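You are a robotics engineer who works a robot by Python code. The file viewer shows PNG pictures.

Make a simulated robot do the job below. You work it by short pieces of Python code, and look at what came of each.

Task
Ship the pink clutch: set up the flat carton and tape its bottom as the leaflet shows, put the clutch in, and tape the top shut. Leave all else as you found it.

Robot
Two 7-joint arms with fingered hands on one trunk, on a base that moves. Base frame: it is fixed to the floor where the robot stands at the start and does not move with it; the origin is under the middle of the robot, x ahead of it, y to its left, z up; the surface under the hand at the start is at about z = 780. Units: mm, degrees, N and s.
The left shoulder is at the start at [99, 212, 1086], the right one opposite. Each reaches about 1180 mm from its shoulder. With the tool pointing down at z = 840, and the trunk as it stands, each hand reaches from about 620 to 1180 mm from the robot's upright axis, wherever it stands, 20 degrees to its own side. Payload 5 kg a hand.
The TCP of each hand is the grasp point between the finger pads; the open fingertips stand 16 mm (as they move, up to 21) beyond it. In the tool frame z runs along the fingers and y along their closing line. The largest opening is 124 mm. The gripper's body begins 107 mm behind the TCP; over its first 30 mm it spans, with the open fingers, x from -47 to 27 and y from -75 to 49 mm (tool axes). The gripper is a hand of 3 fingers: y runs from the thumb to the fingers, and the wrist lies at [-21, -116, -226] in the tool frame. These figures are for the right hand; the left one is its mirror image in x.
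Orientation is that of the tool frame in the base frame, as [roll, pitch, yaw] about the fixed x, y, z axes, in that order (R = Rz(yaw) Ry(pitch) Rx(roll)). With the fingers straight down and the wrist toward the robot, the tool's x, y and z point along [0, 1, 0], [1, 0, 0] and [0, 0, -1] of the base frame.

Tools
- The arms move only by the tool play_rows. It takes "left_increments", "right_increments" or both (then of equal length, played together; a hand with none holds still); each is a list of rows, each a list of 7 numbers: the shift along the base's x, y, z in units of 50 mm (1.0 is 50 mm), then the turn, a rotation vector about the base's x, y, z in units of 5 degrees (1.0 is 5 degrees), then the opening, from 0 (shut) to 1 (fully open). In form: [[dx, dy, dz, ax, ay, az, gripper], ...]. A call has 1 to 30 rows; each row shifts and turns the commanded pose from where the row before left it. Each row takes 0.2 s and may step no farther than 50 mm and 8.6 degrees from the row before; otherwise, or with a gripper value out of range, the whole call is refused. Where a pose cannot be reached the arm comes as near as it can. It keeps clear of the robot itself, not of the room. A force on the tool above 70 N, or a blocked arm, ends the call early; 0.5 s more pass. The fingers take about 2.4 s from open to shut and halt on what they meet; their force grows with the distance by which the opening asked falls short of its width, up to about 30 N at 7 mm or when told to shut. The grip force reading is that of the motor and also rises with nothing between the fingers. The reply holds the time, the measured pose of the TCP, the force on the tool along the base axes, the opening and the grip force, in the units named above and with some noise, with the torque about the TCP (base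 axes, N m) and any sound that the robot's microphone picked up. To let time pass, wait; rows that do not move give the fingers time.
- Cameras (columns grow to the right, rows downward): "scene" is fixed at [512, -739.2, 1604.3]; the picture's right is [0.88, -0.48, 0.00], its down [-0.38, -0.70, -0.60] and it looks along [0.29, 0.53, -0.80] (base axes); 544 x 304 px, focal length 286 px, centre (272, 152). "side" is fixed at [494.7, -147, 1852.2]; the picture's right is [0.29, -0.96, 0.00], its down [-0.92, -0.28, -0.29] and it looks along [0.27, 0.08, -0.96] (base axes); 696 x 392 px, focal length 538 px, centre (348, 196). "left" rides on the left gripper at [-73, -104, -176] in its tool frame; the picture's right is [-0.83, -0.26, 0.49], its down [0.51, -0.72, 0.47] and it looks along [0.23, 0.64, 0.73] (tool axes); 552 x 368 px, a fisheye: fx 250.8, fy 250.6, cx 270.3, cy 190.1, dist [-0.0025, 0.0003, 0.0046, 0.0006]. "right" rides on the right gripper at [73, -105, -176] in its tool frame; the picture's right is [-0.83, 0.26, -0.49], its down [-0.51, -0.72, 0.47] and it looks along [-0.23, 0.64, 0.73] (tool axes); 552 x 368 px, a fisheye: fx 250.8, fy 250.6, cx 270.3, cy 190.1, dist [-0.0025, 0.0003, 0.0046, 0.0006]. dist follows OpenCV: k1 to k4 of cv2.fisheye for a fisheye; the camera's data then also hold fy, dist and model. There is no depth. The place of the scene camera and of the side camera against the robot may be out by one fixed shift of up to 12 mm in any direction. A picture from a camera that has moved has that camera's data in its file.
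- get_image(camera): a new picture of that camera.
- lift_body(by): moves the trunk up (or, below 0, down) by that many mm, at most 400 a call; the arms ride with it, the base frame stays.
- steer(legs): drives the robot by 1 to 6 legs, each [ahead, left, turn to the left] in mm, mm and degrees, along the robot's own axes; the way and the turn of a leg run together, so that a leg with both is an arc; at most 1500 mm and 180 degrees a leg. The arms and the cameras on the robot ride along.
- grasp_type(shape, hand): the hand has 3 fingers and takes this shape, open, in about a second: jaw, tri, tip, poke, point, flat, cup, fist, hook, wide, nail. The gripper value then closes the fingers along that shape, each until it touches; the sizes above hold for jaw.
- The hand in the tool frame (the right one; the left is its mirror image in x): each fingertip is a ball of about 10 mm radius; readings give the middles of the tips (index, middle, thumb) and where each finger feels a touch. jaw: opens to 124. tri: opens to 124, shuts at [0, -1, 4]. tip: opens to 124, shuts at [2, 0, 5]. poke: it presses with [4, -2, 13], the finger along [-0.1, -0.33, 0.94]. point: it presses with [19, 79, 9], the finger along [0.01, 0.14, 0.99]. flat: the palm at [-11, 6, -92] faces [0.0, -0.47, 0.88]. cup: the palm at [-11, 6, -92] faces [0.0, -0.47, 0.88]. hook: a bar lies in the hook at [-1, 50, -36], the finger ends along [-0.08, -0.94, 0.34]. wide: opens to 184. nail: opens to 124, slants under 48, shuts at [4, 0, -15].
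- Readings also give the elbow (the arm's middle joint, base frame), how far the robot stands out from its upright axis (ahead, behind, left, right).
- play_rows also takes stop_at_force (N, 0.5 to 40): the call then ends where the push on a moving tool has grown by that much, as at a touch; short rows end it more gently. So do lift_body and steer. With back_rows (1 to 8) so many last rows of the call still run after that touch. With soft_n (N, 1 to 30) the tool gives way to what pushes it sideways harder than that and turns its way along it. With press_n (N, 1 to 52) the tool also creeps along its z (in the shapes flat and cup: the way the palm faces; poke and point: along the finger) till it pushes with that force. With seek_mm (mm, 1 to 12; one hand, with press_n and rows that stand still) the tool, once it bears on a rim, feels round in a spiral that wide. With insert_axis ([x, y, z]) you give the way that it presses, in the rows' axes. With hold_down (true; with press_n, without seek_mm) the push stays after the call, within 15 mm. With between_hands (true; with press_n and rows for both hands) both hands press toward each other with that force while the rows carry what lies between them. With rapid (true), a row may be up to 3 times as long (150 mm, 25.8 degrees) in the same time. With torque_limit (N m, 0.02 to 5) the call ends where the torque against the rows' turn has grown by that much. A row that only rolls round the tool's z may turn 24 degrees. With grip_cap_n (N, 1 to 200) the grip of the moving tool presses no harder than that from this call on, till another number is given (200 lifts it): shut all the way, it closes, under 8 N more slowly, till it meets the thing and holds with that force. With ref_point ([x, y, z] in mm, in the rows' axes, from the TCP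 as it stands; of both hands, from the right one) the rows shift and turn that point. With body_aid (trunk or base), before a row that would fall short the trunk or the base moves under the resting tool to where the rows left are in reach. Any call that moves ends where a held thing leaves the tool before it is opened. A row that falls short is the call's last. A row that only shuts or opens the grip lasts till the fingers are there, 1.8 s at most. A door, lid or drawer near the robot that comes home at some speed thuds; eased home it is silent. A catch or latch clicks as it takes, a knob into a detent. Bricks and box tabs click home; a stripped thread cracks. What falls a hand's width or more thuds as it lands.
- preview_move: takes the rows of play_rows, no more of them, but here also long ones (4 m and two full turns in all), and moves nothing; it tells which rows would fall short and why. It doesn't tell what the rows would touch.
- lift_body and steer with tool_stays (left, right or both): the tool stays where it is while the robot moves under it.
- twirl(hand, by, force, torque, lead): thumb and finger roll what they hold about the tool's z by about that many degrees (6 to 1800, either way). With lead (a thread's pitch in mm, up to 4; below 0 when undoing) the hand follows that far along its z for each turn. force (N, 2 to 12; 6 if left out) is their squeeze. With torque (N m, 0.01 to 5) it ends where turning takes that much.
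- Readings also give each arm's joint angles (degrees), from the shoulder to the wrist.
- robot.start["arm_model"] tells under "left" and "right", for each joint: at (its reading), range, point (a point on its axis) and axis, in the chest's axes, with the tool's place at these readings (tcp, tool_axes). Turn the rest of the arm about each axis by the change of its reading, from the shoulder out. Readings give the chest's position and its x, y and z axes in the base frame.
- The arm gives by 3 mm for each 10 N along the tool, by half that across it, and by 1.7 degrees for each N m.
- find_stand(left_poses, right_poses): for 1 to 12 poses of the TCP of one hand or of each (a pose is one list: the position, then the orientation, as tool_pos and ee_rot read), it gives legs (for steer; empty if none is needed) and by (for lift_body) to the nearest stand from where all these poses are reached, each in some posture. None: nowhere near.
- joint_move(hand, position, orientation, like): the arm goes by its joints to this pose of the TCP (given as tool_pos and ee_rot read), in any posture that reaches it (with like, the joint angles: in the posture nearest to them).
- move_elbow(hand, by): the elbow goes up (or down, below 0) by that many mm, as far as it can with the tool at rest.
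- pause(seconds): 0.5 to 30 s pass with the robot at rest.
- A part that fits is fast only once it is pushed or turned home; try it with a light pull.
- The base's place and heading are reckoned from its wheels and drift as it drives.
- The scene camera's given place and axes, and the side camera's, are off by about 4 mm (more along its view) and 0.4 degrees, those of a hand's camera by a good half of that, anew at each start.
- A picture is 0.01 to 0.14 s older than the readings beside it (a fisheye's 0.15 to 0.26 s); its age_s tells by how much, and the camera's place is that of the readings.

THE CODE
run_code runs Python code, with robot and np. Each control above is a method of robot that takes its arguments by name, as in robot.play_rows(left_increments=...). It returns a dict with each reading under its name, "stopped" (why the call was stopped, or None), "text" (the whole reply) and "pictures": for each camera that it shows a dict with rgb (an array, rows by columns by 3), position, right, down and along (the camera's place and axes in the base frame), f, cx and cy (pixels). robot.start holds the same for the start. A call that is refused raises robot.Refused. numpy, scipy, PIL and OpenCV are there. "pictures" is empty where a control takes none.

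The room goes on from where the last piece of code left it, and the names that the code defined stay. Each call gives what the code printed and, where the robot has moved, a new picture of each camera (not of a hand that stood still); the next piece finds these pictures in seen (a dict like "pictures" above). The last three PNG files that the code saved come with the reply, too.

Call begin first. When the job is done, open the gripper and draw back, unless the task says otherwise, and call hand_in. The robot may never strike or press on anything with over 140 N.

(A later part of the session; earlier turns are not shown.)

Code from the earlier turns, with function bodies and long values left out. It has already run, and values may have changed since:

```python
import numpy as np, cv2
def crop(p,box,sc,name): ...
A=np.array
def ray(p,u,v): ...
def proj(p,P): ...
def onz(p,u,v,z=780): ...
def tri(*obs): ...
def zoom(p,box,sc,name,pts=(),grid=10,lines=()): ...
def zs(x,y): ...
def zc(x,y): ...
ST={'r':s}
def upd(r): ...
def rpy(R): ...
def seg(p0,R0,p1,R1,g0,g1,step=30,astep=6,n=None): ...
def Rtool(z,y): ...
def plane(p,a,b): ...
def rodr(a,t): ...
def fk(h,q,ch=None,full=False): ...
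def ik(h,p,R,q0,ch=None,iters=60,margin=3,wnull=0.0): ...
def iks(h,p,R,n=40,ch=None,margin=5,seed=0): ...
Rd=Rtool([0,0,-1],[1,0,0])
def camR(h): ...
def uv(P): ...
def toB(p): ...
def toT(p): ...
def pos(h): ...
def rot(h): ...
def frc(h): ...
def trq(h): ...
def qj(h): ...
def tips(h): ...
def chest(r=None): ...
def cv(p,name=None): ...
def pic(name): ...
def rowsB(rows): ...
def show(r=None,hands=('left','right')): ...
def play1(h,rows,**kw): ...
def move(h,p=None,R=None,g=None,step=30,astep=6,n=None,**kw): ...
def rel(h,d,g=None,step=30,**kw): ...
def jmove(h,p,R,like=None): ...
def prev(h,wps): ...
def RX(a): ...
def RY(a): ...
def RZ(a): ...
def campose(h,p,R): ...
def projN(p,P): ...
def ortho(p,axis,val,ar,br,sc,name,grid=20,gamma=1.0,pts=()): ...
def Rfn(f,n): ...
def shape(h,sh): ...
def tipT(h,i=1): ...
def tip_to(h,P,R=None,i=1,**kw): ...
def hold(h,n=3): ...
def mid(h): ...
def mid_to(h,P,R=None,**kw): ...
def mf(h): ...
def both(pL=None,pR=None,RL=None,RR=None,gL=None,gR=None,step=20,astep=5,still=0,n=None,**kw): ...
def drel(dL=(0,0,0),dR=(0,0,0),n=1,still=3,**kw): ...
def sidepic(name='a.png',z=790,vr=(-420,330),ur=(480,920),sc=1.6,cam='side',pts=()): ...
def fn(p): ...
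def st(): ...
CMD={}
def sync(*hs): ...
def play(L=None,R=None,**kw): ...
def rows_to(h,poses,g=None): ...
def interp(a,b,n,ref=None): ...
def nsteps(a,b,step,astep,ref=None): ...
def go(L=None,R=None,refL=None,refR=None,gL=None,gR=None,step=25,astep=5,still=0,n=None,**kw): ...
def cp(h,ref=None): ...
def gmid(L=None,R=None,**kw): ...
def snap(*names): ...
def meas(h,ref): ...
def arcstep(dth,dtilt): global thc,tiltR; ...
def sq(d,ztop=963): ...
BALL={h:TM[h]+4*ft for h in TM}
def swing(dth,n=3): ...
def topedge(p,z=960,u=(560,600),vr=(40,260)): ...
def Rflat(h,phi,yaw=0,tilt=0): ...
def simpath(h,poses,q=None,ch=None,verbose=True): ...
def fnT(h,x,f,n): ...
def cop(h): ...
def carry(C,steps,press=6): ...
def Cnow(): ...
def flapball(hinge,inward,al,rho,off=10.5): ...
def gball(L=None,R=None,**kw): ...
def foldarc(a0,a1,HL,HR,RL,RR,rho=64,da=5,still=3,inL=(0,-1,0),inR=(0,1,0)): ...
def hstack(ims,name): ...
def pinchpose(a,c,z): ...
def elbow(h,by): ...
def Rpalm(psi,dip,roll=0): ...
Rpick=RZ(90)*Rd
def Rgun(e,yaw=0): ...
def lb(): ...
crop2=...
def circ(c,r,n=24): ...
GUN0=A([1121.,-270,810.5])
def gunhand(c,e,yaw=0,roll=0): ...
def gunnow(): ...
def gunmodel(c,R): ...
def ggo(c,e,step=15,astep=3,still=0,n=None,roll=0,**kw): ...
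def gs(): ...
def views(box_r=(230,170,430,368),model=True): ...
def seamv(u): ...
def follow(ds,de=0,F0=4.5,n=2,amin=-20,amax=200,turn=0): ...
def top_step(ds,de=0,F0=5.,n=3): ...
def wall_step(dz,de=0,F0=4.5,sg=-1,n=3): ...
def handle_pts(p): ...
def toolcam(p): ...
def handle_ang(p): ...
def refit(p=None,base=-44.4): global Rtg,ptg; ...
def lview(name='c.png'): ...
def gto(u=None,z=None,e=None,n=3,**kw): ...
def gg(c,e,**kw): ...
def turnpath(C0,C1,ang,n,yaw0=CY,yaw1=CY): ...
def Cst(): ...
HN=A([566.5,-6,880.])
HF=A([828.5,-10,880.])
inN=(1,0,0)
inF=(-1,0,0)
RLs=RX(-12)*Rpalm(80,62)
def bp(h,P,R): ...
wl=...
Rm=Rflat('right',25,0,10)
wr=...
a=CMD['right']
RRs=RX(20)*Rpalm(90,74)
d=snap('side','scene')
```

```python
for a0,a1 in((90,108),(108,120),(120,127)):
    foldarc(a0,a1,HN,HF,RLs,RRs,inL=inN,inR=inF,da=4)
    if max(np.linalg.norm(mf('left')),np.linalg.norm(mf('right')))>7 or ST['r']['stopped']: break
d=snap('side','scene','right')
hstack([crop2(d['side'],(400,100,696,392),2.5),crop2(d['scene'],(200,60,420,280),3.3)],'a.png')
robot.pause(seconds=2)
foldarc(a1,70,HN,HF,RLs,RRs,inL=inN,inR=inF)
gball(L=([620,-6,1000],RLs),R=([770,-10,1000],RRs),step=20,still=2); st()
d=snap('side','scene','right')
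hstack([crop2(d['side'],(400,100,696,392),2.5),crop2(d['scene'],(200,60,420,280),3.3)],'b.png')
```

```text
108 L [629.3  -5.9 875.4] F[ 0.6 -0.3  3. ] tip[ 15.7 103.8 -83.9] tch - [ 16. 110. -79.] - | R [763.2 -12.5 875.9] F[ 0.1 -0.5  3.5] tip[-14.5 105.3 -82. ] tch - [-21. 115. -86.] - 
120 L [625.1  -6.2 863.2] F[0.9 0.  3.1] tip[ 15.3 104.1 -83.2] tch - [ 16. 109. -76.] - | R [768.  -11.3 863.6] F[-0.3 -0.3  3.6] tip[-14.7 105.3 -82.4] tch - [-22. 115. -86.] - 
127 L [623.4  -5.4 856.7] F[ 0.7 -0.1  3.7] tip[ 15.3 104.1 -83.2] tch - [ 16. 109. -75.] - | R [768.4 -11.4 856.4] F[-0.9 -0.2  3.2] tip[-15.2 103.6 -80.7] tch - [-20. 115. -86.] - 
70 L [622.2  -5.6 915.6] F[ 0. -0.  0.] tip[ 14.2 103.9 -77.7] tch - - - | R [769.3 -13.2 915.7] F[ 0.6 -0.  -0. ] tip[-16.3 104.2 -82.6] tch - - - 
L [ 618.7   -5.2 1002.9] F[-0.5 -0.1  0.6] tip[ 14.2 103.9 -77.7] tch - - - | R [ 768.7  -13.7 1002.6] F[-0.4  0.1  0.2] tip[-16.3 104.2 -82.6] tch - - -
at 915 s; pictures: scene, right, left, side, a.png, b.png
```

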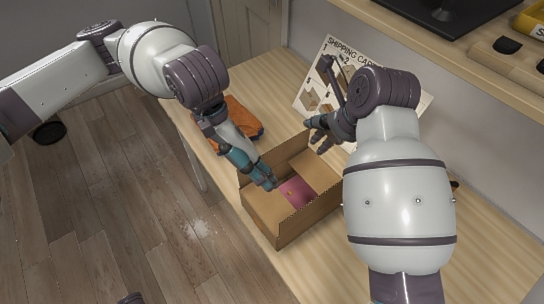

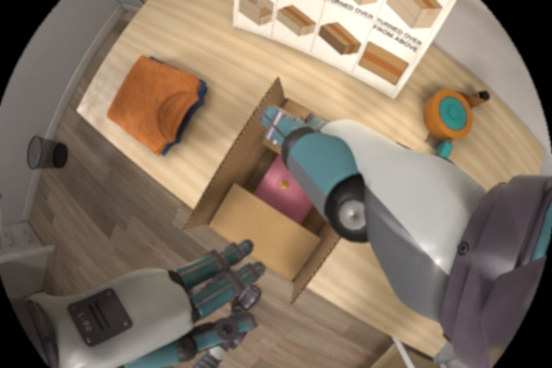

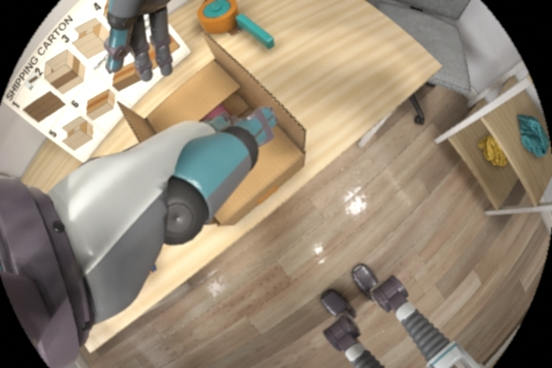

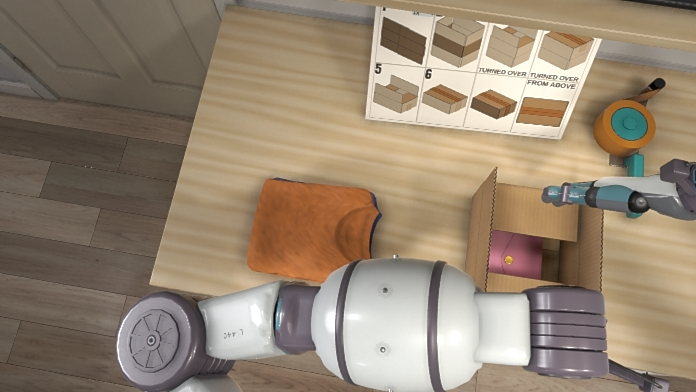

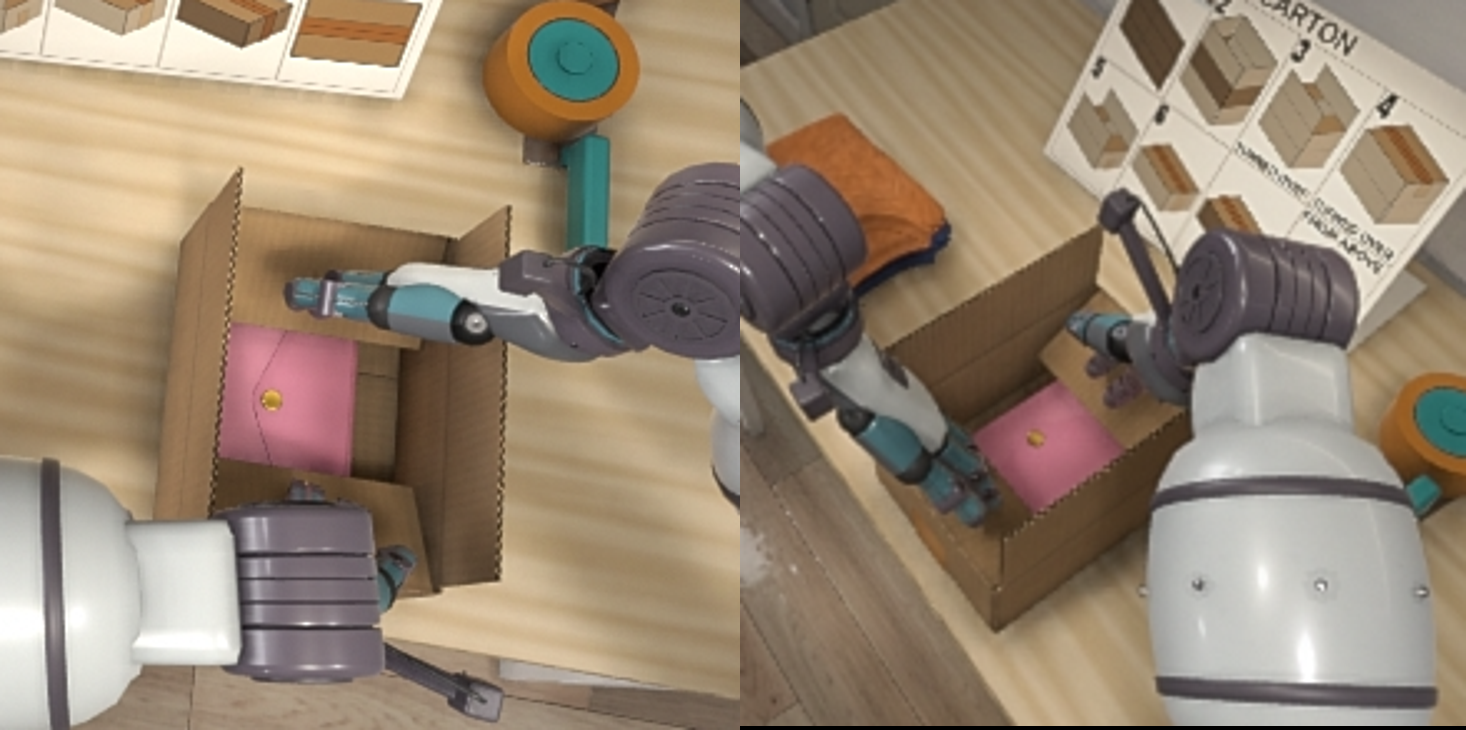

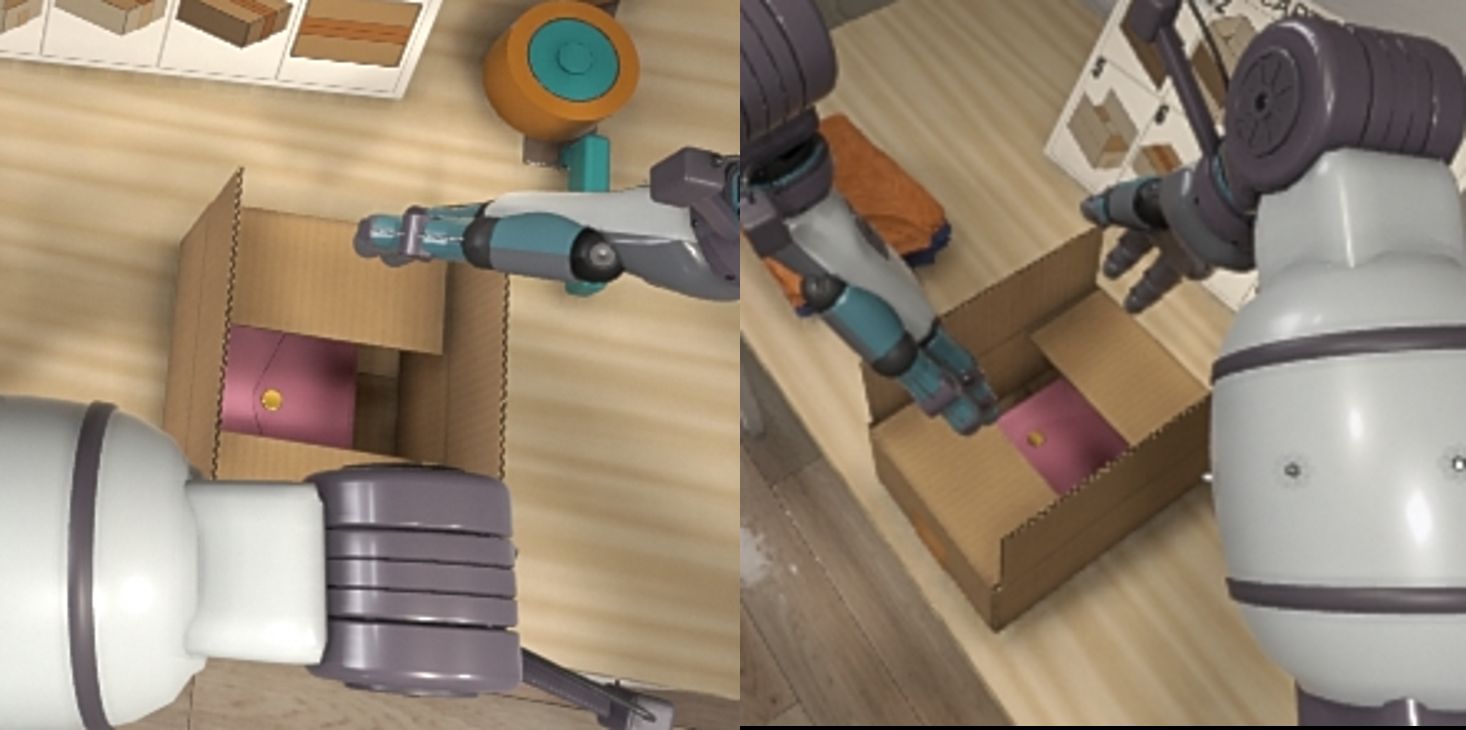

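```python
R1=Rpalm(25,30); RRk=Rflat('right',20,tilt=20)
HL=A([665,83.,883.]); HR=A([665,-100.,883.])
wl=[bp('left',[640,150,1000],R1),bp('left',flapball(HL,(0,-1,0),-15,64),R1),bp('left',flapball(HL,(0,-1,0),90,64),R1),bp('left',[627,-23,895],Rpalm(21,4))]
simpath('left',interp(CMD['left'],wl[0],4,BALL['left'])+wl[1:])
wr=[bp('right',[690,-170,1000],RRk),bp('right',flapball(HR,(0,1,0),-15,64),RRk),bp('right',flapball(HR,(0,1,0),90,64),RRk)]
simpath('right',interp(CMD['right'],wr[0],4,BALL['right'])+wr[1:])
gball(L=([610,140,1005],RLs),R=([750,-160,1005],RRs),step=25)
gball(L=([655,150,1000],R1),R=([680,-170,1000],RRk),step=25,astep=5)
gball(L=(flapball(HL,(0,-1,0),-15,64),R1),R=(flapball(HR,(0,1,0),-15,64),RRk),step=15,still=3); st(); show()
d=snap('side','scene')
hstack([ortho(d['side'],'z',973,(-160,140),(540,880),2.3,None),ortho(d['side'],'z',881,(-160,140),(540,880),2.3,None)],'a.png')
```

```text
l [ 503.   79. 1036.] q [102.  50. -64. 131.  87. -89.  55.] e 0.2 elb [ 400.  559. 1152.] wr [ 518.  152. 1280.]
l [ 518.  145. 1017.] q [ 98.  60. -62. 132.  86. -81.  32.] e 0.0 elb [ 330.  613. 1150.] wr [ 516.  226. 1259.]
l [ 540.  207. 1000.] q [ 93.  69. -60. 130.  89. -71.   7.] e 0.0 elb [ 264.  650. 1158.] wr [ 524.  300. 1236.]
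l [569. 264. 984.] q [ 88.  75. -58. 124.  97. -63. -20.] e 0.0 elb [ 218.  668. 1167.] wr [ 543.  371. 1213.]
l [594. 224. 926.] q [ 86.  68. -62. 122.  89. -60. -17.] e 0.0 elb [ 258.  647. 1132.] wr [ 568.  331. 1155.]
l [594. 133. 877.] q [ 85.  58. -66. 122.  76. -59.  -6.] e 0.1 elb [ 316.  604. 1085.] wr [ 568.  240. 1107.]
l [572.  77. 822.] q [ 69.  61. -66. 122.  86. -26. -29.] e 0.0 elb [ 256.  618. 1043.] wr [521. 269. 981.]
r [ 652.  -39. 1093.] q [ 97.  39. -53. 101. 100. -95.  77.] e 0.1 elb [ 447. -490. 1107.] wr [ 716. -189. 1289.]
r [ 650.  -61. 1105.] q [ 92.  46. -48. 107. 102. -86.  94.] e 0.1 elb [ 400. -538. 1094.] wr [ 679. -247. 1277.]
r [ 654.  -91. 1117.] q [ 87.  54. -45. 113. 103. -76. 111.] e 0.1 elb [ 346. -583. 1092.] wr [ 637. -297. 1265.]
r [ 661. -131. 1126.] q [ 81.  62. -41. 119. 101. -66. 129.] e 0.1 elb [ 287. -623. 1104.] wr [ 591. -338. 1256.]
r [ 636.  -88. 1068.] q [ 77.  61. -45. 124.  93. -60. 133.] e 0.0 elb [ 285. -616. 1080.] wr [ 566. -295. 1198.]
r [ 636.    3. 1020.] q [ 77.  51. -52. 124.  80. -59. 142.] e 0.2 elb [ 335. -564. 1034.] wr [ 566. -204. 1150.]
L [662.4 113.5 944.4] F[ 0.1 -0.2  0. ] tip[ 14.2 103.9 -77.7] tch - - - | R [ 662.3 -129.5  945.6] F[ 0.1  0.1 -0.3] tip[-16.3 104.2 -82.6] tch - - - 
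t 923.7 stopped: None
  left [593.3 224.8 926.5] z [-0.01, 0.04, -1.0] y [0.42, -0.91, -0.04] F [-0.1  0.2 -0.1] T [0.03, -0.0, 0.0] gap 118.8 gf 0.0 q [86, 68, -62, 122, 89, -60, -17] elb [259, 646, 1136]
  right [ 634.2  -89.2 1068.4] z [0.05, 0.99, -0.13] y [0.34, -0.14, -0.93] F [ 0.1 -0.9  0. ] T [-0.0, -0.02, -0.02] gap 119.0 gf 0.0 q [86, 65, -56, 124, 96, -54, 133] elb [279, -631, 1123]
    left_mean force : [0.09, -0.17, 0.0]
    right_mean force : [0.05, 0.09, -0.32]
at 924 s; pictures: scene, right, left, side, a.png
```

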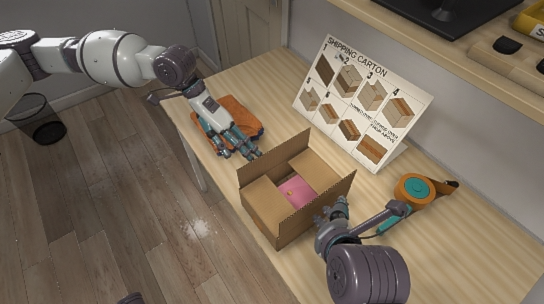

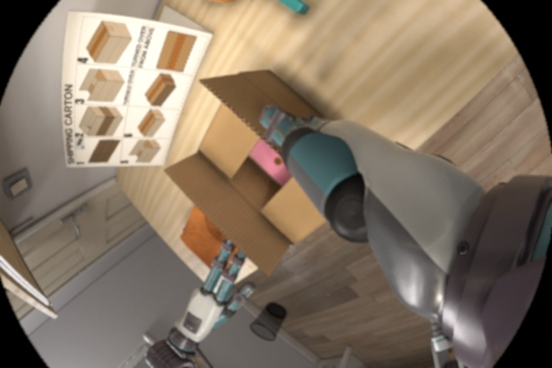

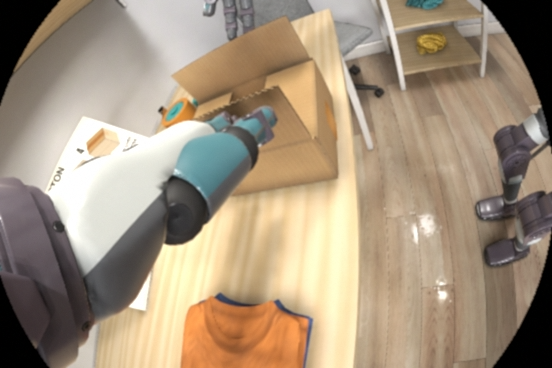

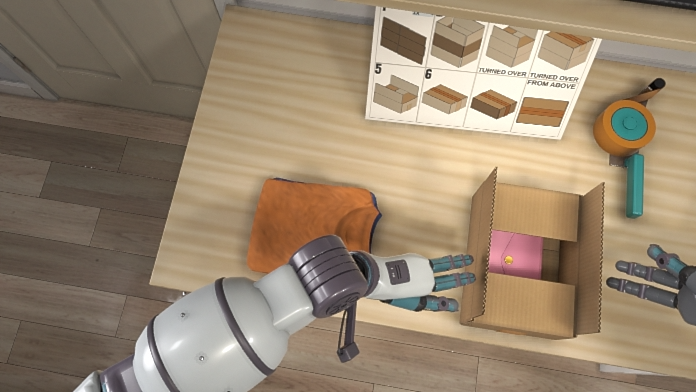

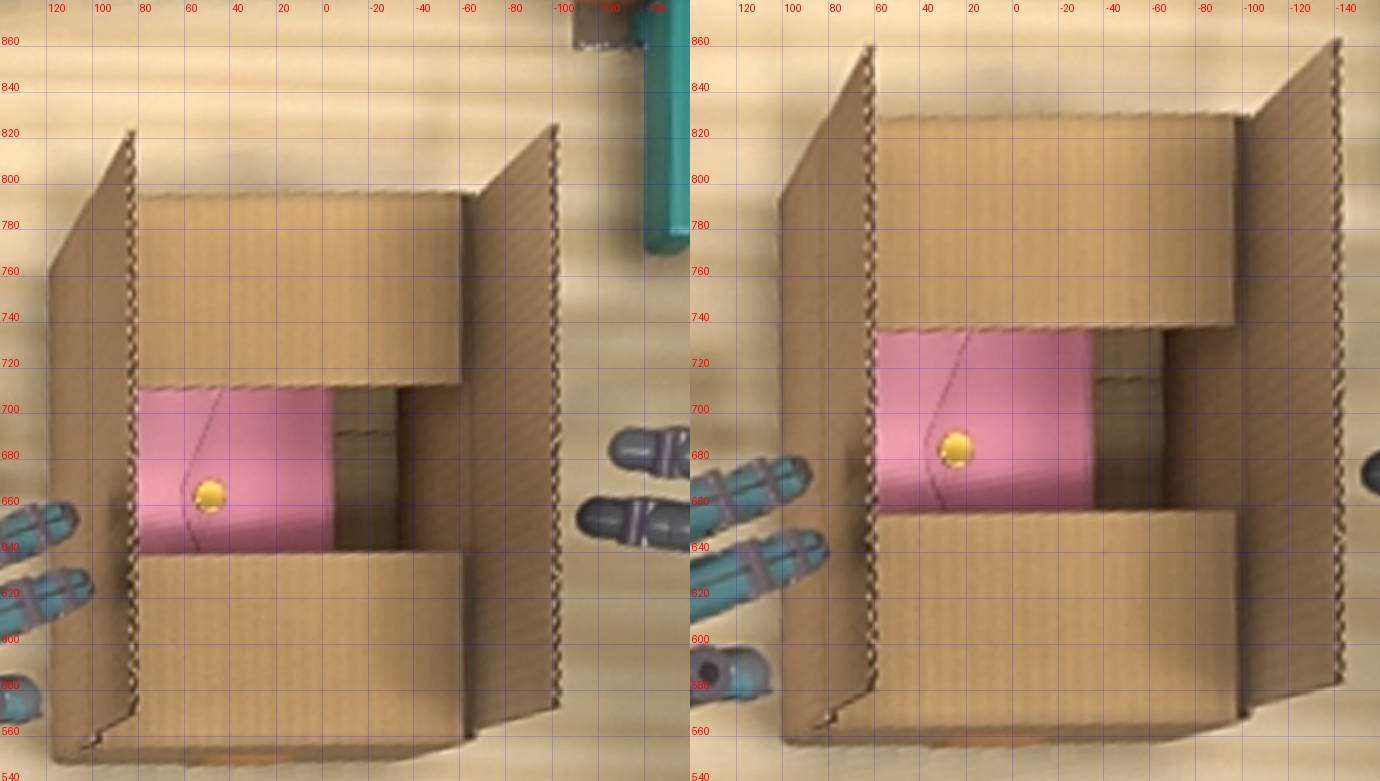

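```python
HL=A([688,83.,883.]); HR=A([665,-101.,883.])
gball(L=(flapball(HL,(0,-1,0),-8,64),R1),R=(flapball(HR,(0,1,0),-5,64),RRk),step=10,still=3); st()
for a0,a1 in((-5,12),(12,30),(30,55),(55,78),(78,88)):
    foldarc(a0,a1,HL,HR,R1,RRk)
    if max(np.linalg.norm(mf('left')),np.linalg.norm(mf('right')))>11 or ST['r']['stopped']: break
d=snap('side','scene')
hstack([ortho(d['side'],'z',886,(-160,140),(540,880),2.3,None),crop2(d['scene'],(200,80,400,280),3.6)],'a.png')
```

```text
L [685.9 104.7 947.5] F[-0.1  0.   0.1] tip[ 14.8 103.9 -76.6] tch - - - | R [ 661.7 -118.7  949.5] F[-0.  -0.  -0.2] tip[-16.3 104.2 -82.6] tch - - - 
12 L [685.2  84.4 949.8] F[-0.3  3.9 -0.2] tip[ 14.8 103.9 -76.6] tch [-23. 100. -88.] - - | R [ 661.7 -102.   950.6] F[ 0.  -2.7  1.3] tip[-15.1 104.5 -84.5] tch - [-15. 107. -79.] - 
30 L [686.4  65.1 946.4] F[-0.8  6.1  0.7] tip[ 15.9 104.1 -79. ] tch [-23. 101. -89.] [ 10. 115. -84.] - | R [662.  -86.3 947.5] F[-0.2 -6.7  0.7] tip[-14.9 103.3 -83.2] tch - [-16. 109. -78.] - 
55 L [687.2  41.1 933.3] F[1.1 4.5 2.5] tip[ 13.8 104.9 -84.3] tch - [  9. 116. -88.] - | R [661.4 -62.  932.5] F[-1.6 -5.4  5. ] tip[-15.2 103.5 -80.5] tch - [-19. 114. -83.] - 
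78 L [687.2  27.4 913.9] F[1.  3.5 4.2] tip[ 15.  104.4 -83.2] tch - [ 14. 109. -77.] - | R [662.2 -46.8 911.8] F[-1.5 -3.8  5.1] tip[-14.  103.2 -81.1] tch - [-20. 115. -83.] - 
88 L [688.   22.9 903.9] F[0.4 2.4 4.6] tip[ 15.  104.4 -83.2] tch - [ 15. 108. -77.] - | R [662.1 -40.7 900.6] F[-1.3 -1.6  6. ] tip[-14.5 103.9 -82.7] tch - [-21. 116. -86.] -
at 934 s; pictures: scene, right, left, side, a.png
```

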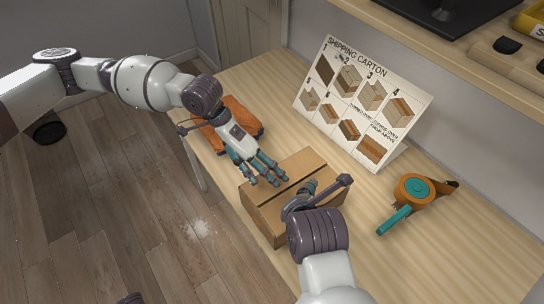

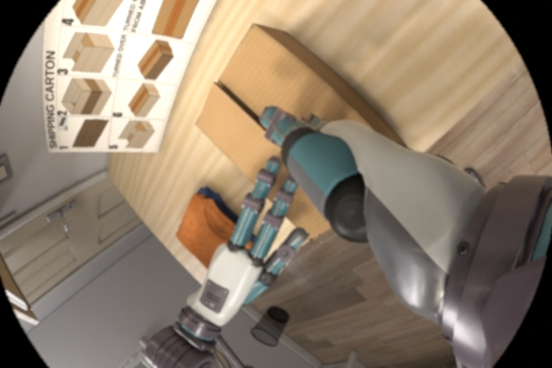

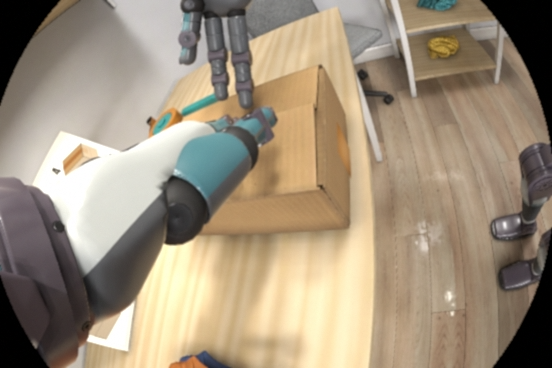

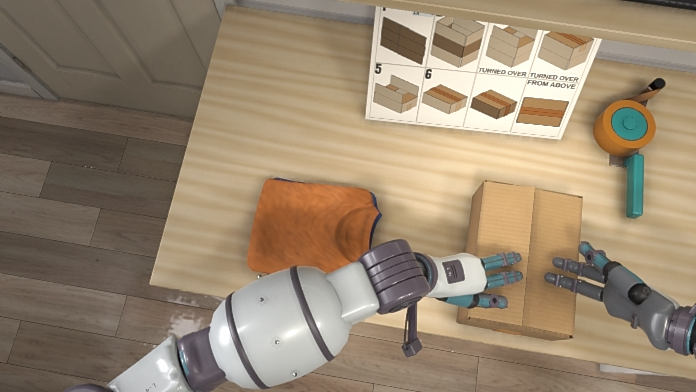

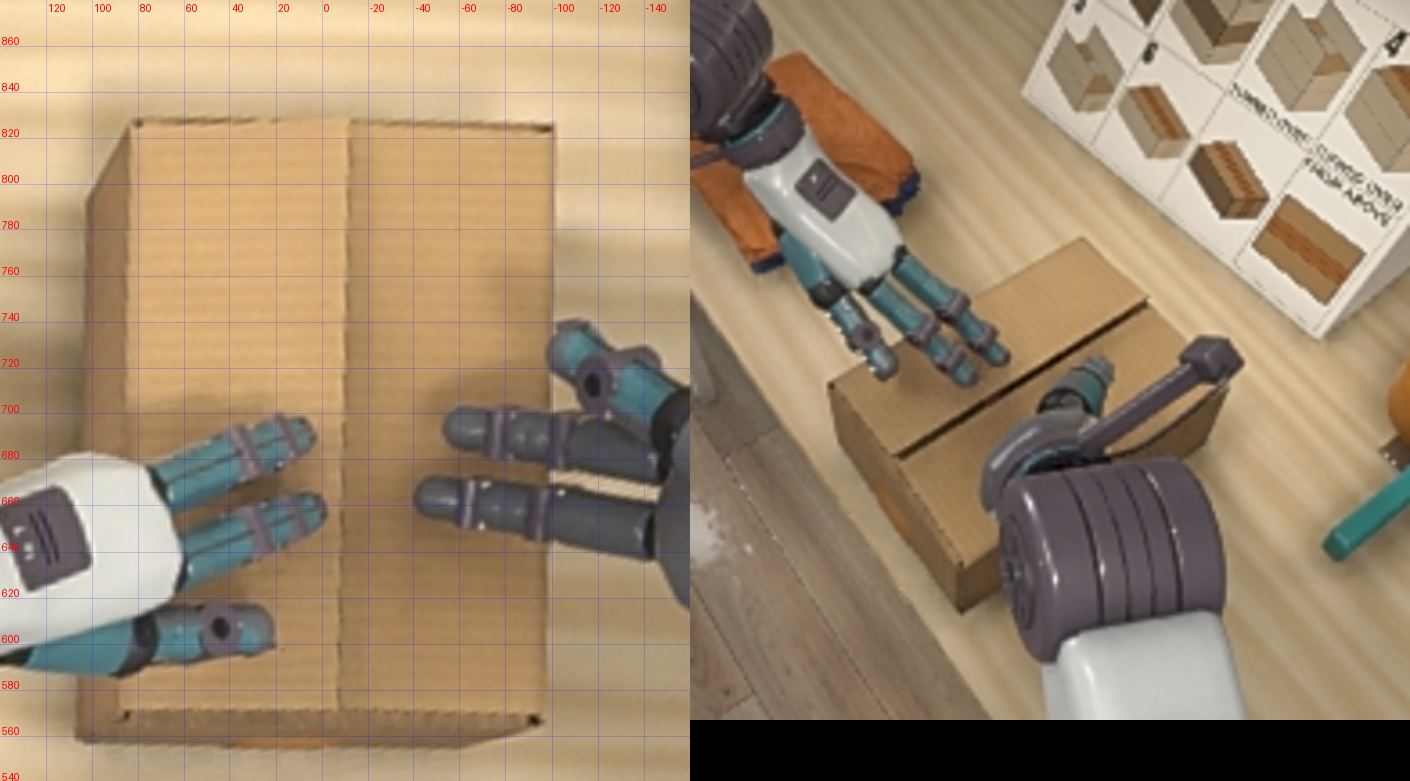

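```python
def rb(): return cp('right',BALL['right'])
print(lb(),rb())
gball(R=(rb()+[0,-2,-3],None),n=2,still=3); st()
gball(L=([660,19,900],Rpalm(23,22)),step=8,astep=2,still=3); st()
gball(L=([632,17,900],Rpalm(21,12)),step=8,astep=2,still=3); st()
gball(L=([632,0,901],Rpalm(21,4)),step=6,astep=2,still=3); st()
gball(L=([632,-26,900],None),step=6,still=3); st()
d=snap('side','scene')
hstack([ortho(d['side'],'z',886,(-160,140),(540,880),2.3,None),crop2(d['scene'],(200,80,400,280),3.6)],'a.png')
```

```text
[688.   19.4 895.7] [665.  -37.4 895.7]
L [687.8  22.3 903.6] F[-0.3  2.1  4. ] tip[ 14.5 105.1 -78.9] tch - [ 14. 108. -72.] - | R [662.3 -40.8 898.3] F[-0.5 -0.2  5.2] tip[-14.8 105.  -81.9] tch - [-21. 116. -86.] - 
L [657.8  21.3 904. ] F[1.1 0.5 3.1] tip[ 15.8 104.5 -85. ] tch - [ 15. 109. -78.] - | R [662.4 -40.4 898.3] F[-0.4  0.2  5.5] tip[-14.5 104.6 -83.4] tch - [-21. 115. -86.] - 
L [630.3  22.1 903.2] F[1.  0.5 2.2] tip[ 14.9 104.4 -85.1] tch [-17.  94. -75.] [ 14. 108. -77.] - | R [662.8 -40.9 898.3] F[-0.   0.3  5.7] tip[-14.8 104.8 -81.7] tch - [-21. 116. -86.] - 
L [629.    3.8 901.7] F[0.7 0.8 2. ] tip[ 15.8 105.  -83.4] tch [-17.  92. -75.] [ 15. 106. -76.] - | R [662.5 -39.4 897.7] F[0.1 1.6 5.3] tip[-15.8 103.3 -86.6] tch - [-20. 113. -90.] - 
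L [628.8 -23.  901.4] F[-0.1 -0.3  1.7] tip[ 15.2 104.4 -82.7] tch [-15.  66. -80.] [ 16.  78. -81.] - | R [662.7 -42.6 897.3] F[-0.8 -0.2  6.5] tip[-15.2 104.6 -82.4] tch - [-21. 114. -87.] -
at 944 s; pictures: scene, left, side, a.png
```

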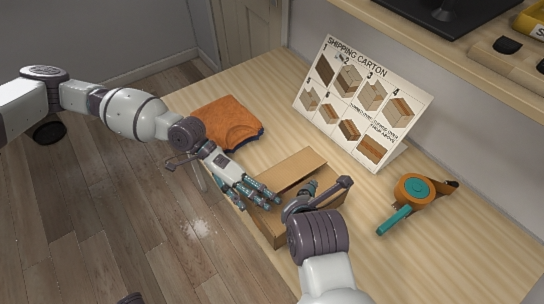

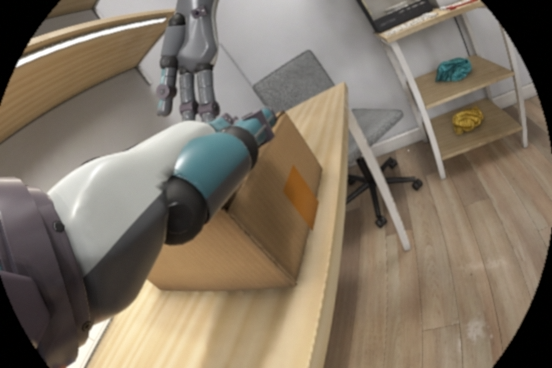

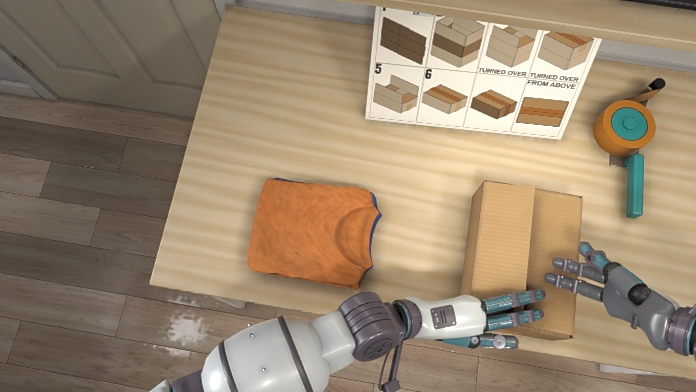

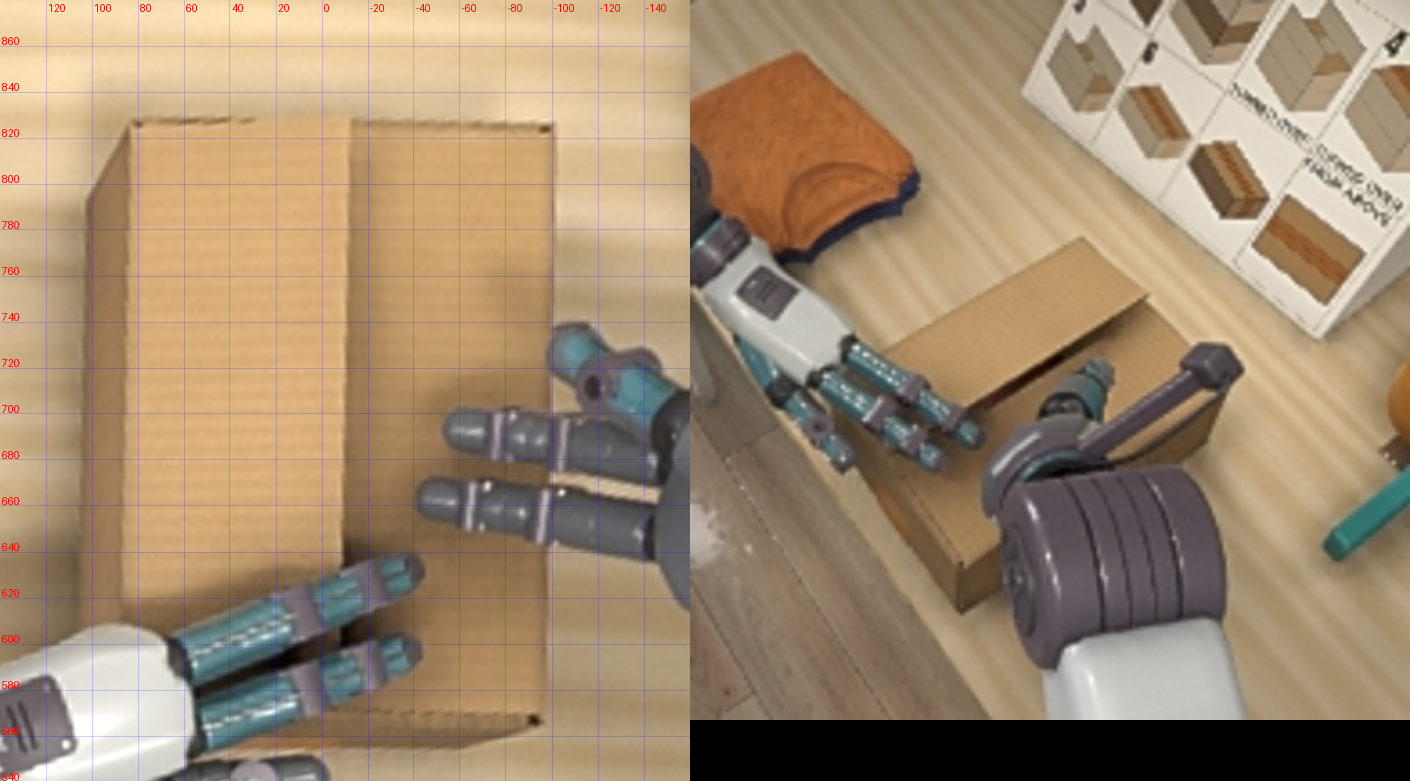

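```python
for k in range(10):
    gball(L=(lb()-[0,0,3 if k<3 else 2],None),n=1,still=3); st()
    if mf('left')[2]>7.5: break
gball(R=(rb()+[0,0,6],None),n=2,still=3); st()
gball(R=(rb()+[0,-10,40],None),n=4,still=3); st()
d=snap('side','scene','right')
hstack([ortho(d['side'],'z',886,(-160,140),(540,880),2.3,None),crop2(d['scene'],(200,80,400,280),3.6)],'a.png')
```

```text
L [628.3 -24.4 899. ] F[ 1.  -2.4  3. ] tip[ 15.  104.3 -79.5] tch - [ 16.  80. -73.] - | R [662.6 -42.  897.3] F[-0.8  0.   6.7] tip[-15.2 104.6 -82.4] tch - [-21. 115. -87.] - 
L [629.2 -23.6 895. ] F[-0.5 -0.2  2.2] tip[ 15.4 104.9 -84.3] tch [-15.  67. -79.] [ 15.  81. -80.] - | R [662.7 -41.6 896.8] F[-0.3  0.2  5.2] tip[-15.  105.  -82.5] tch - [-21. 114. -87.] - 
L [628.7 -23.3 892. ] F[-0.4 -0.5  2. ] tip[ 15.1 103.3 -82.2] tch [-15.  68. -80.] [ 16.  80. -82.] - | R [662.2 -42.4 897. ] F[-0.5  0.2  5.7] tip[-15.2 104.7 -83.7] tch - [-21. 114. -87.] - 
L [628.7 -21.1 890.4] F[ 0.1 -0.8  2.8] tip[ 14.5 103.5 -83.4] tch [-16.  69. -81.] [ 16.  82. -81.] - | R [662.8 -43.4 897.7] F[ 0.2 -0.8  3.9] tip[-14.3 104.3 -80.2] tch - [-21. 114. -87.] - 
L [628.3 -22.8 890. ] F[ 0.6 -0.2  4.5] tip[ 15.3 104.3 -82.1] tch [-16.  91. -74.] [ 16.  82. -80.] - | R [661.6 -42.  897.6] F[-0.2  0.2  6.5] tip[-15.7 104.3 -84.7] tch - [-21. 115. -88.] - 
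L [629.  -23.3 890.3] F[-0.2  0.2  5.8] tip[ 15.3 104.3 -82.1] tch [-17.  91. -74.] [ 15. 105. -75.] - | R [663.3 -43.8 898. ] F[-0.1 -1.7  4.7] tip[-14.8 103.6 -81.5] tch - [-21. 115. -86.] - 
L [628.9 -22.7 889.8] F[ 0.1 -0.9  7.7] tip[ 15.3 104.3 -82.1] tch [-16.  91. -75.] [ 15. 105. -76.] - | R [661.1 -42.9 896.8] F[ 0.1 -0.7  4.5] tip[-14.8 103.6 -81.5] tch - [-21. 116. -85.] - 
L [629.3 -22.2 890.2] F[-0.2 -0.7  8.2] tip[ 15.3 104.3 -82.1] tch [-17.  91. -74.] [ 15. 104. -75.] - | R [661.  -41.1 902. ] F[-0.1 -0.   0.1] tip[-14.5 104.1 -82.9] tch - - - 
L [629.1 -22.5 889.9] F[-0.3 -1.   8.7] tip[ 15.3 104.3 -82.1] tch [-15.  70. -79.] [ 15. 105. -75.] - | R [661.3 -50.9 940. ] F[-0.2 -0.1 -0.1] tip[-14.5 104.1 -82.9] tch - - -
at 957 s; pictures: scene, right, left, side, a.png
```

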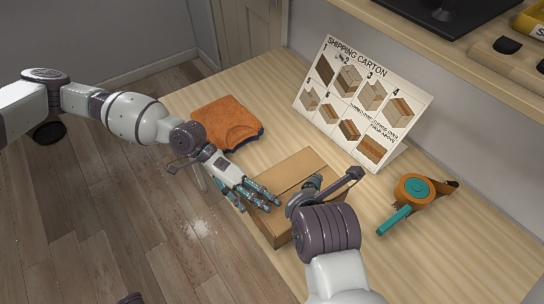

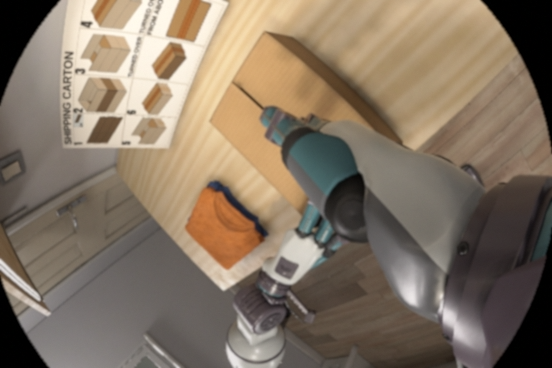

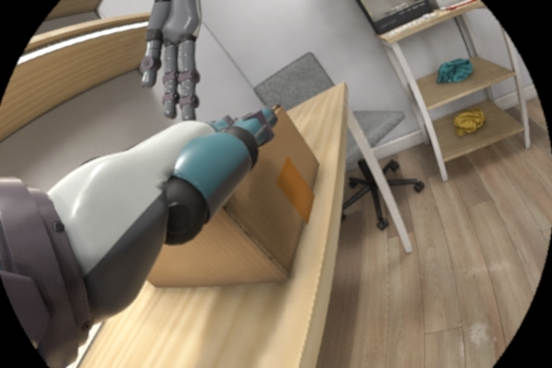

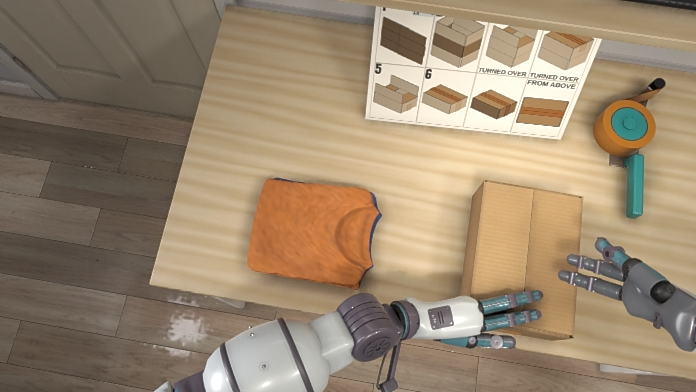

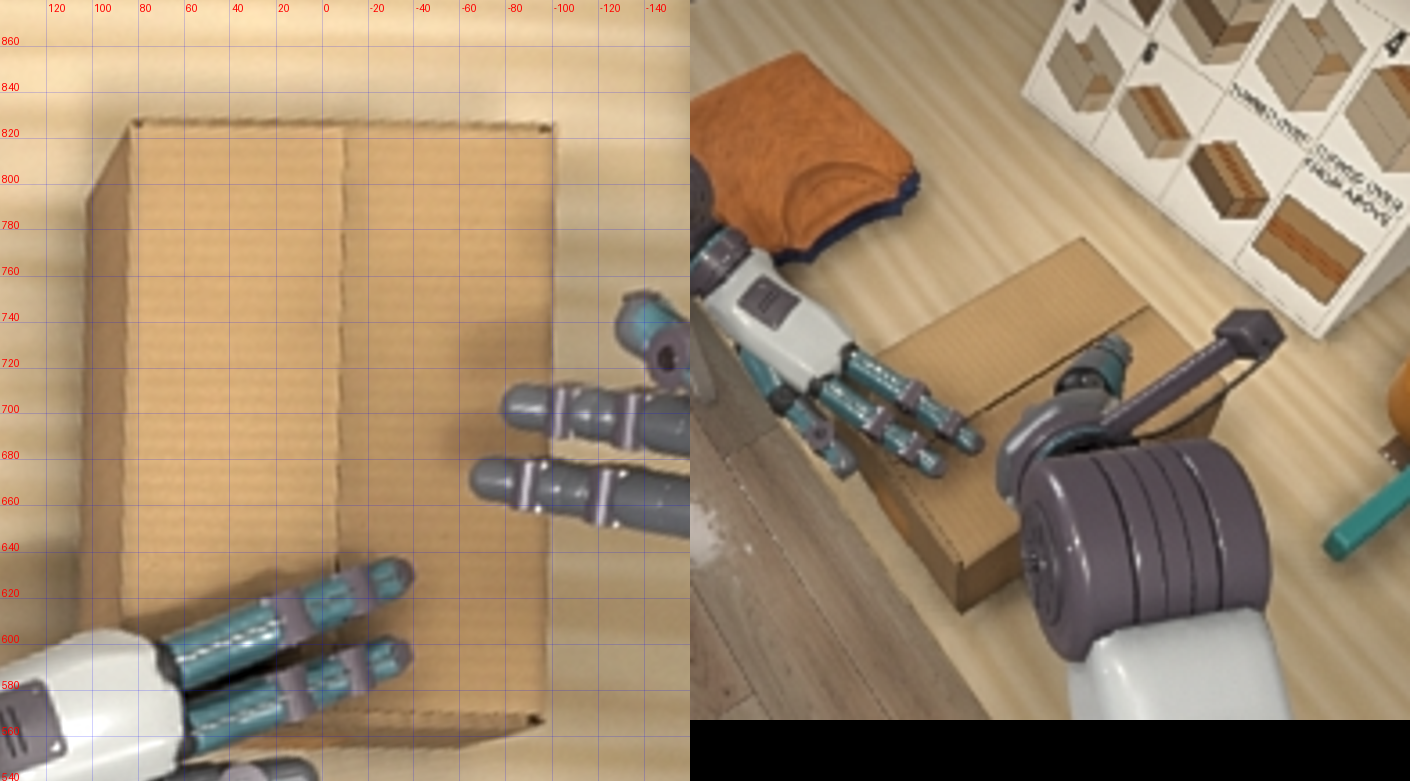

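```python
gball(L=(lb()+[0,1,-2],None),n=1,still=3); st()
gball(R=([690,-200,990],None),step=25)
go(R=([760,-330,1000],RZ(70)*Rd),step=25,astep=6,still=1); show(hands=['right'])
shape('right','jaw'); sync('right')
go(R=([900,-290,970],RZ(52)*Rd),step=25)
go(R=([1014,-209,885],RZ(55)*Rd),step=20,still=3); show(); 
d=snap('side','scene','right')
hstack([ortho(d['side'],'z',884,(-130,110),(540,860),2.8,None),ortho(d['scene'],'z',884,(-130,110),(540,860),2.8,None)],'a.png')
zoom(d['right'],(40,150,400,368),3.5,'b.png',lines=gunmodel(GUN0,Rpick))
```

```text
L [628.9 -21.7 888.5] F[ 0.3 -2.1 10.2] tip[ 15.6 103.7 -84.3] tch [-16.  90. -77.] [ 15. 106. -78.] - | R [661.4 -50.8 940. ] F[-0.  -0.  -0.2] tip[-14.5 104.1 -82.9] tch - - - 
t 966.8 stopped: None
  right [ 758.5 -332.1  999.3] z [-0.01, 0.01, -1.0] y [0.34, 0.94, 0.0] F [-0.3 -1.4 -0.7] T [-0.02, 0.0, 0.0] gap 119.0 gf 0.2 q [88, 56, -46, 89, 99, -81, -44] elb [339, -593, 1104]
    left_touch : [[-16.6, 116.3, -24.3], [14.9, 128.3, -18.5], None]
t 972.6 stopped: None
  left [576.4  72.5 813.4] z [0.16, -0.4, -0.9] y [0.32, -0.84, 0.44] F [-0.5 -0.8  9.7] T [-0.85, -0.39, 0.03] gap 0.1 gf 0.0 q [68, 60, -66, 120, 88, -24, -32] elb [253, 613, 1029]
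  right [1014.2 -207.   883.3] z [0.0, -0.01, -1.0] y [0.58, 0.82, -0.0] F [ 0.4  0.2 -1.1] T [0.0, 0.0, -0.04] gap 121.5 gf 0.0 q [101, 19, -52, 32, 83, -68, -53] elb [524, -338, 1114]
    left_mean force : [-0.57, -0.26, 7.75]
    left_touch : [[-15.7, 116.3, -23.6], [15.2, 127.7, -18.3], None]
    right_mean force : [0.57, 0.12, -0.15]
at 973 s; pictures: scene, right, side, a.png, b.png
```

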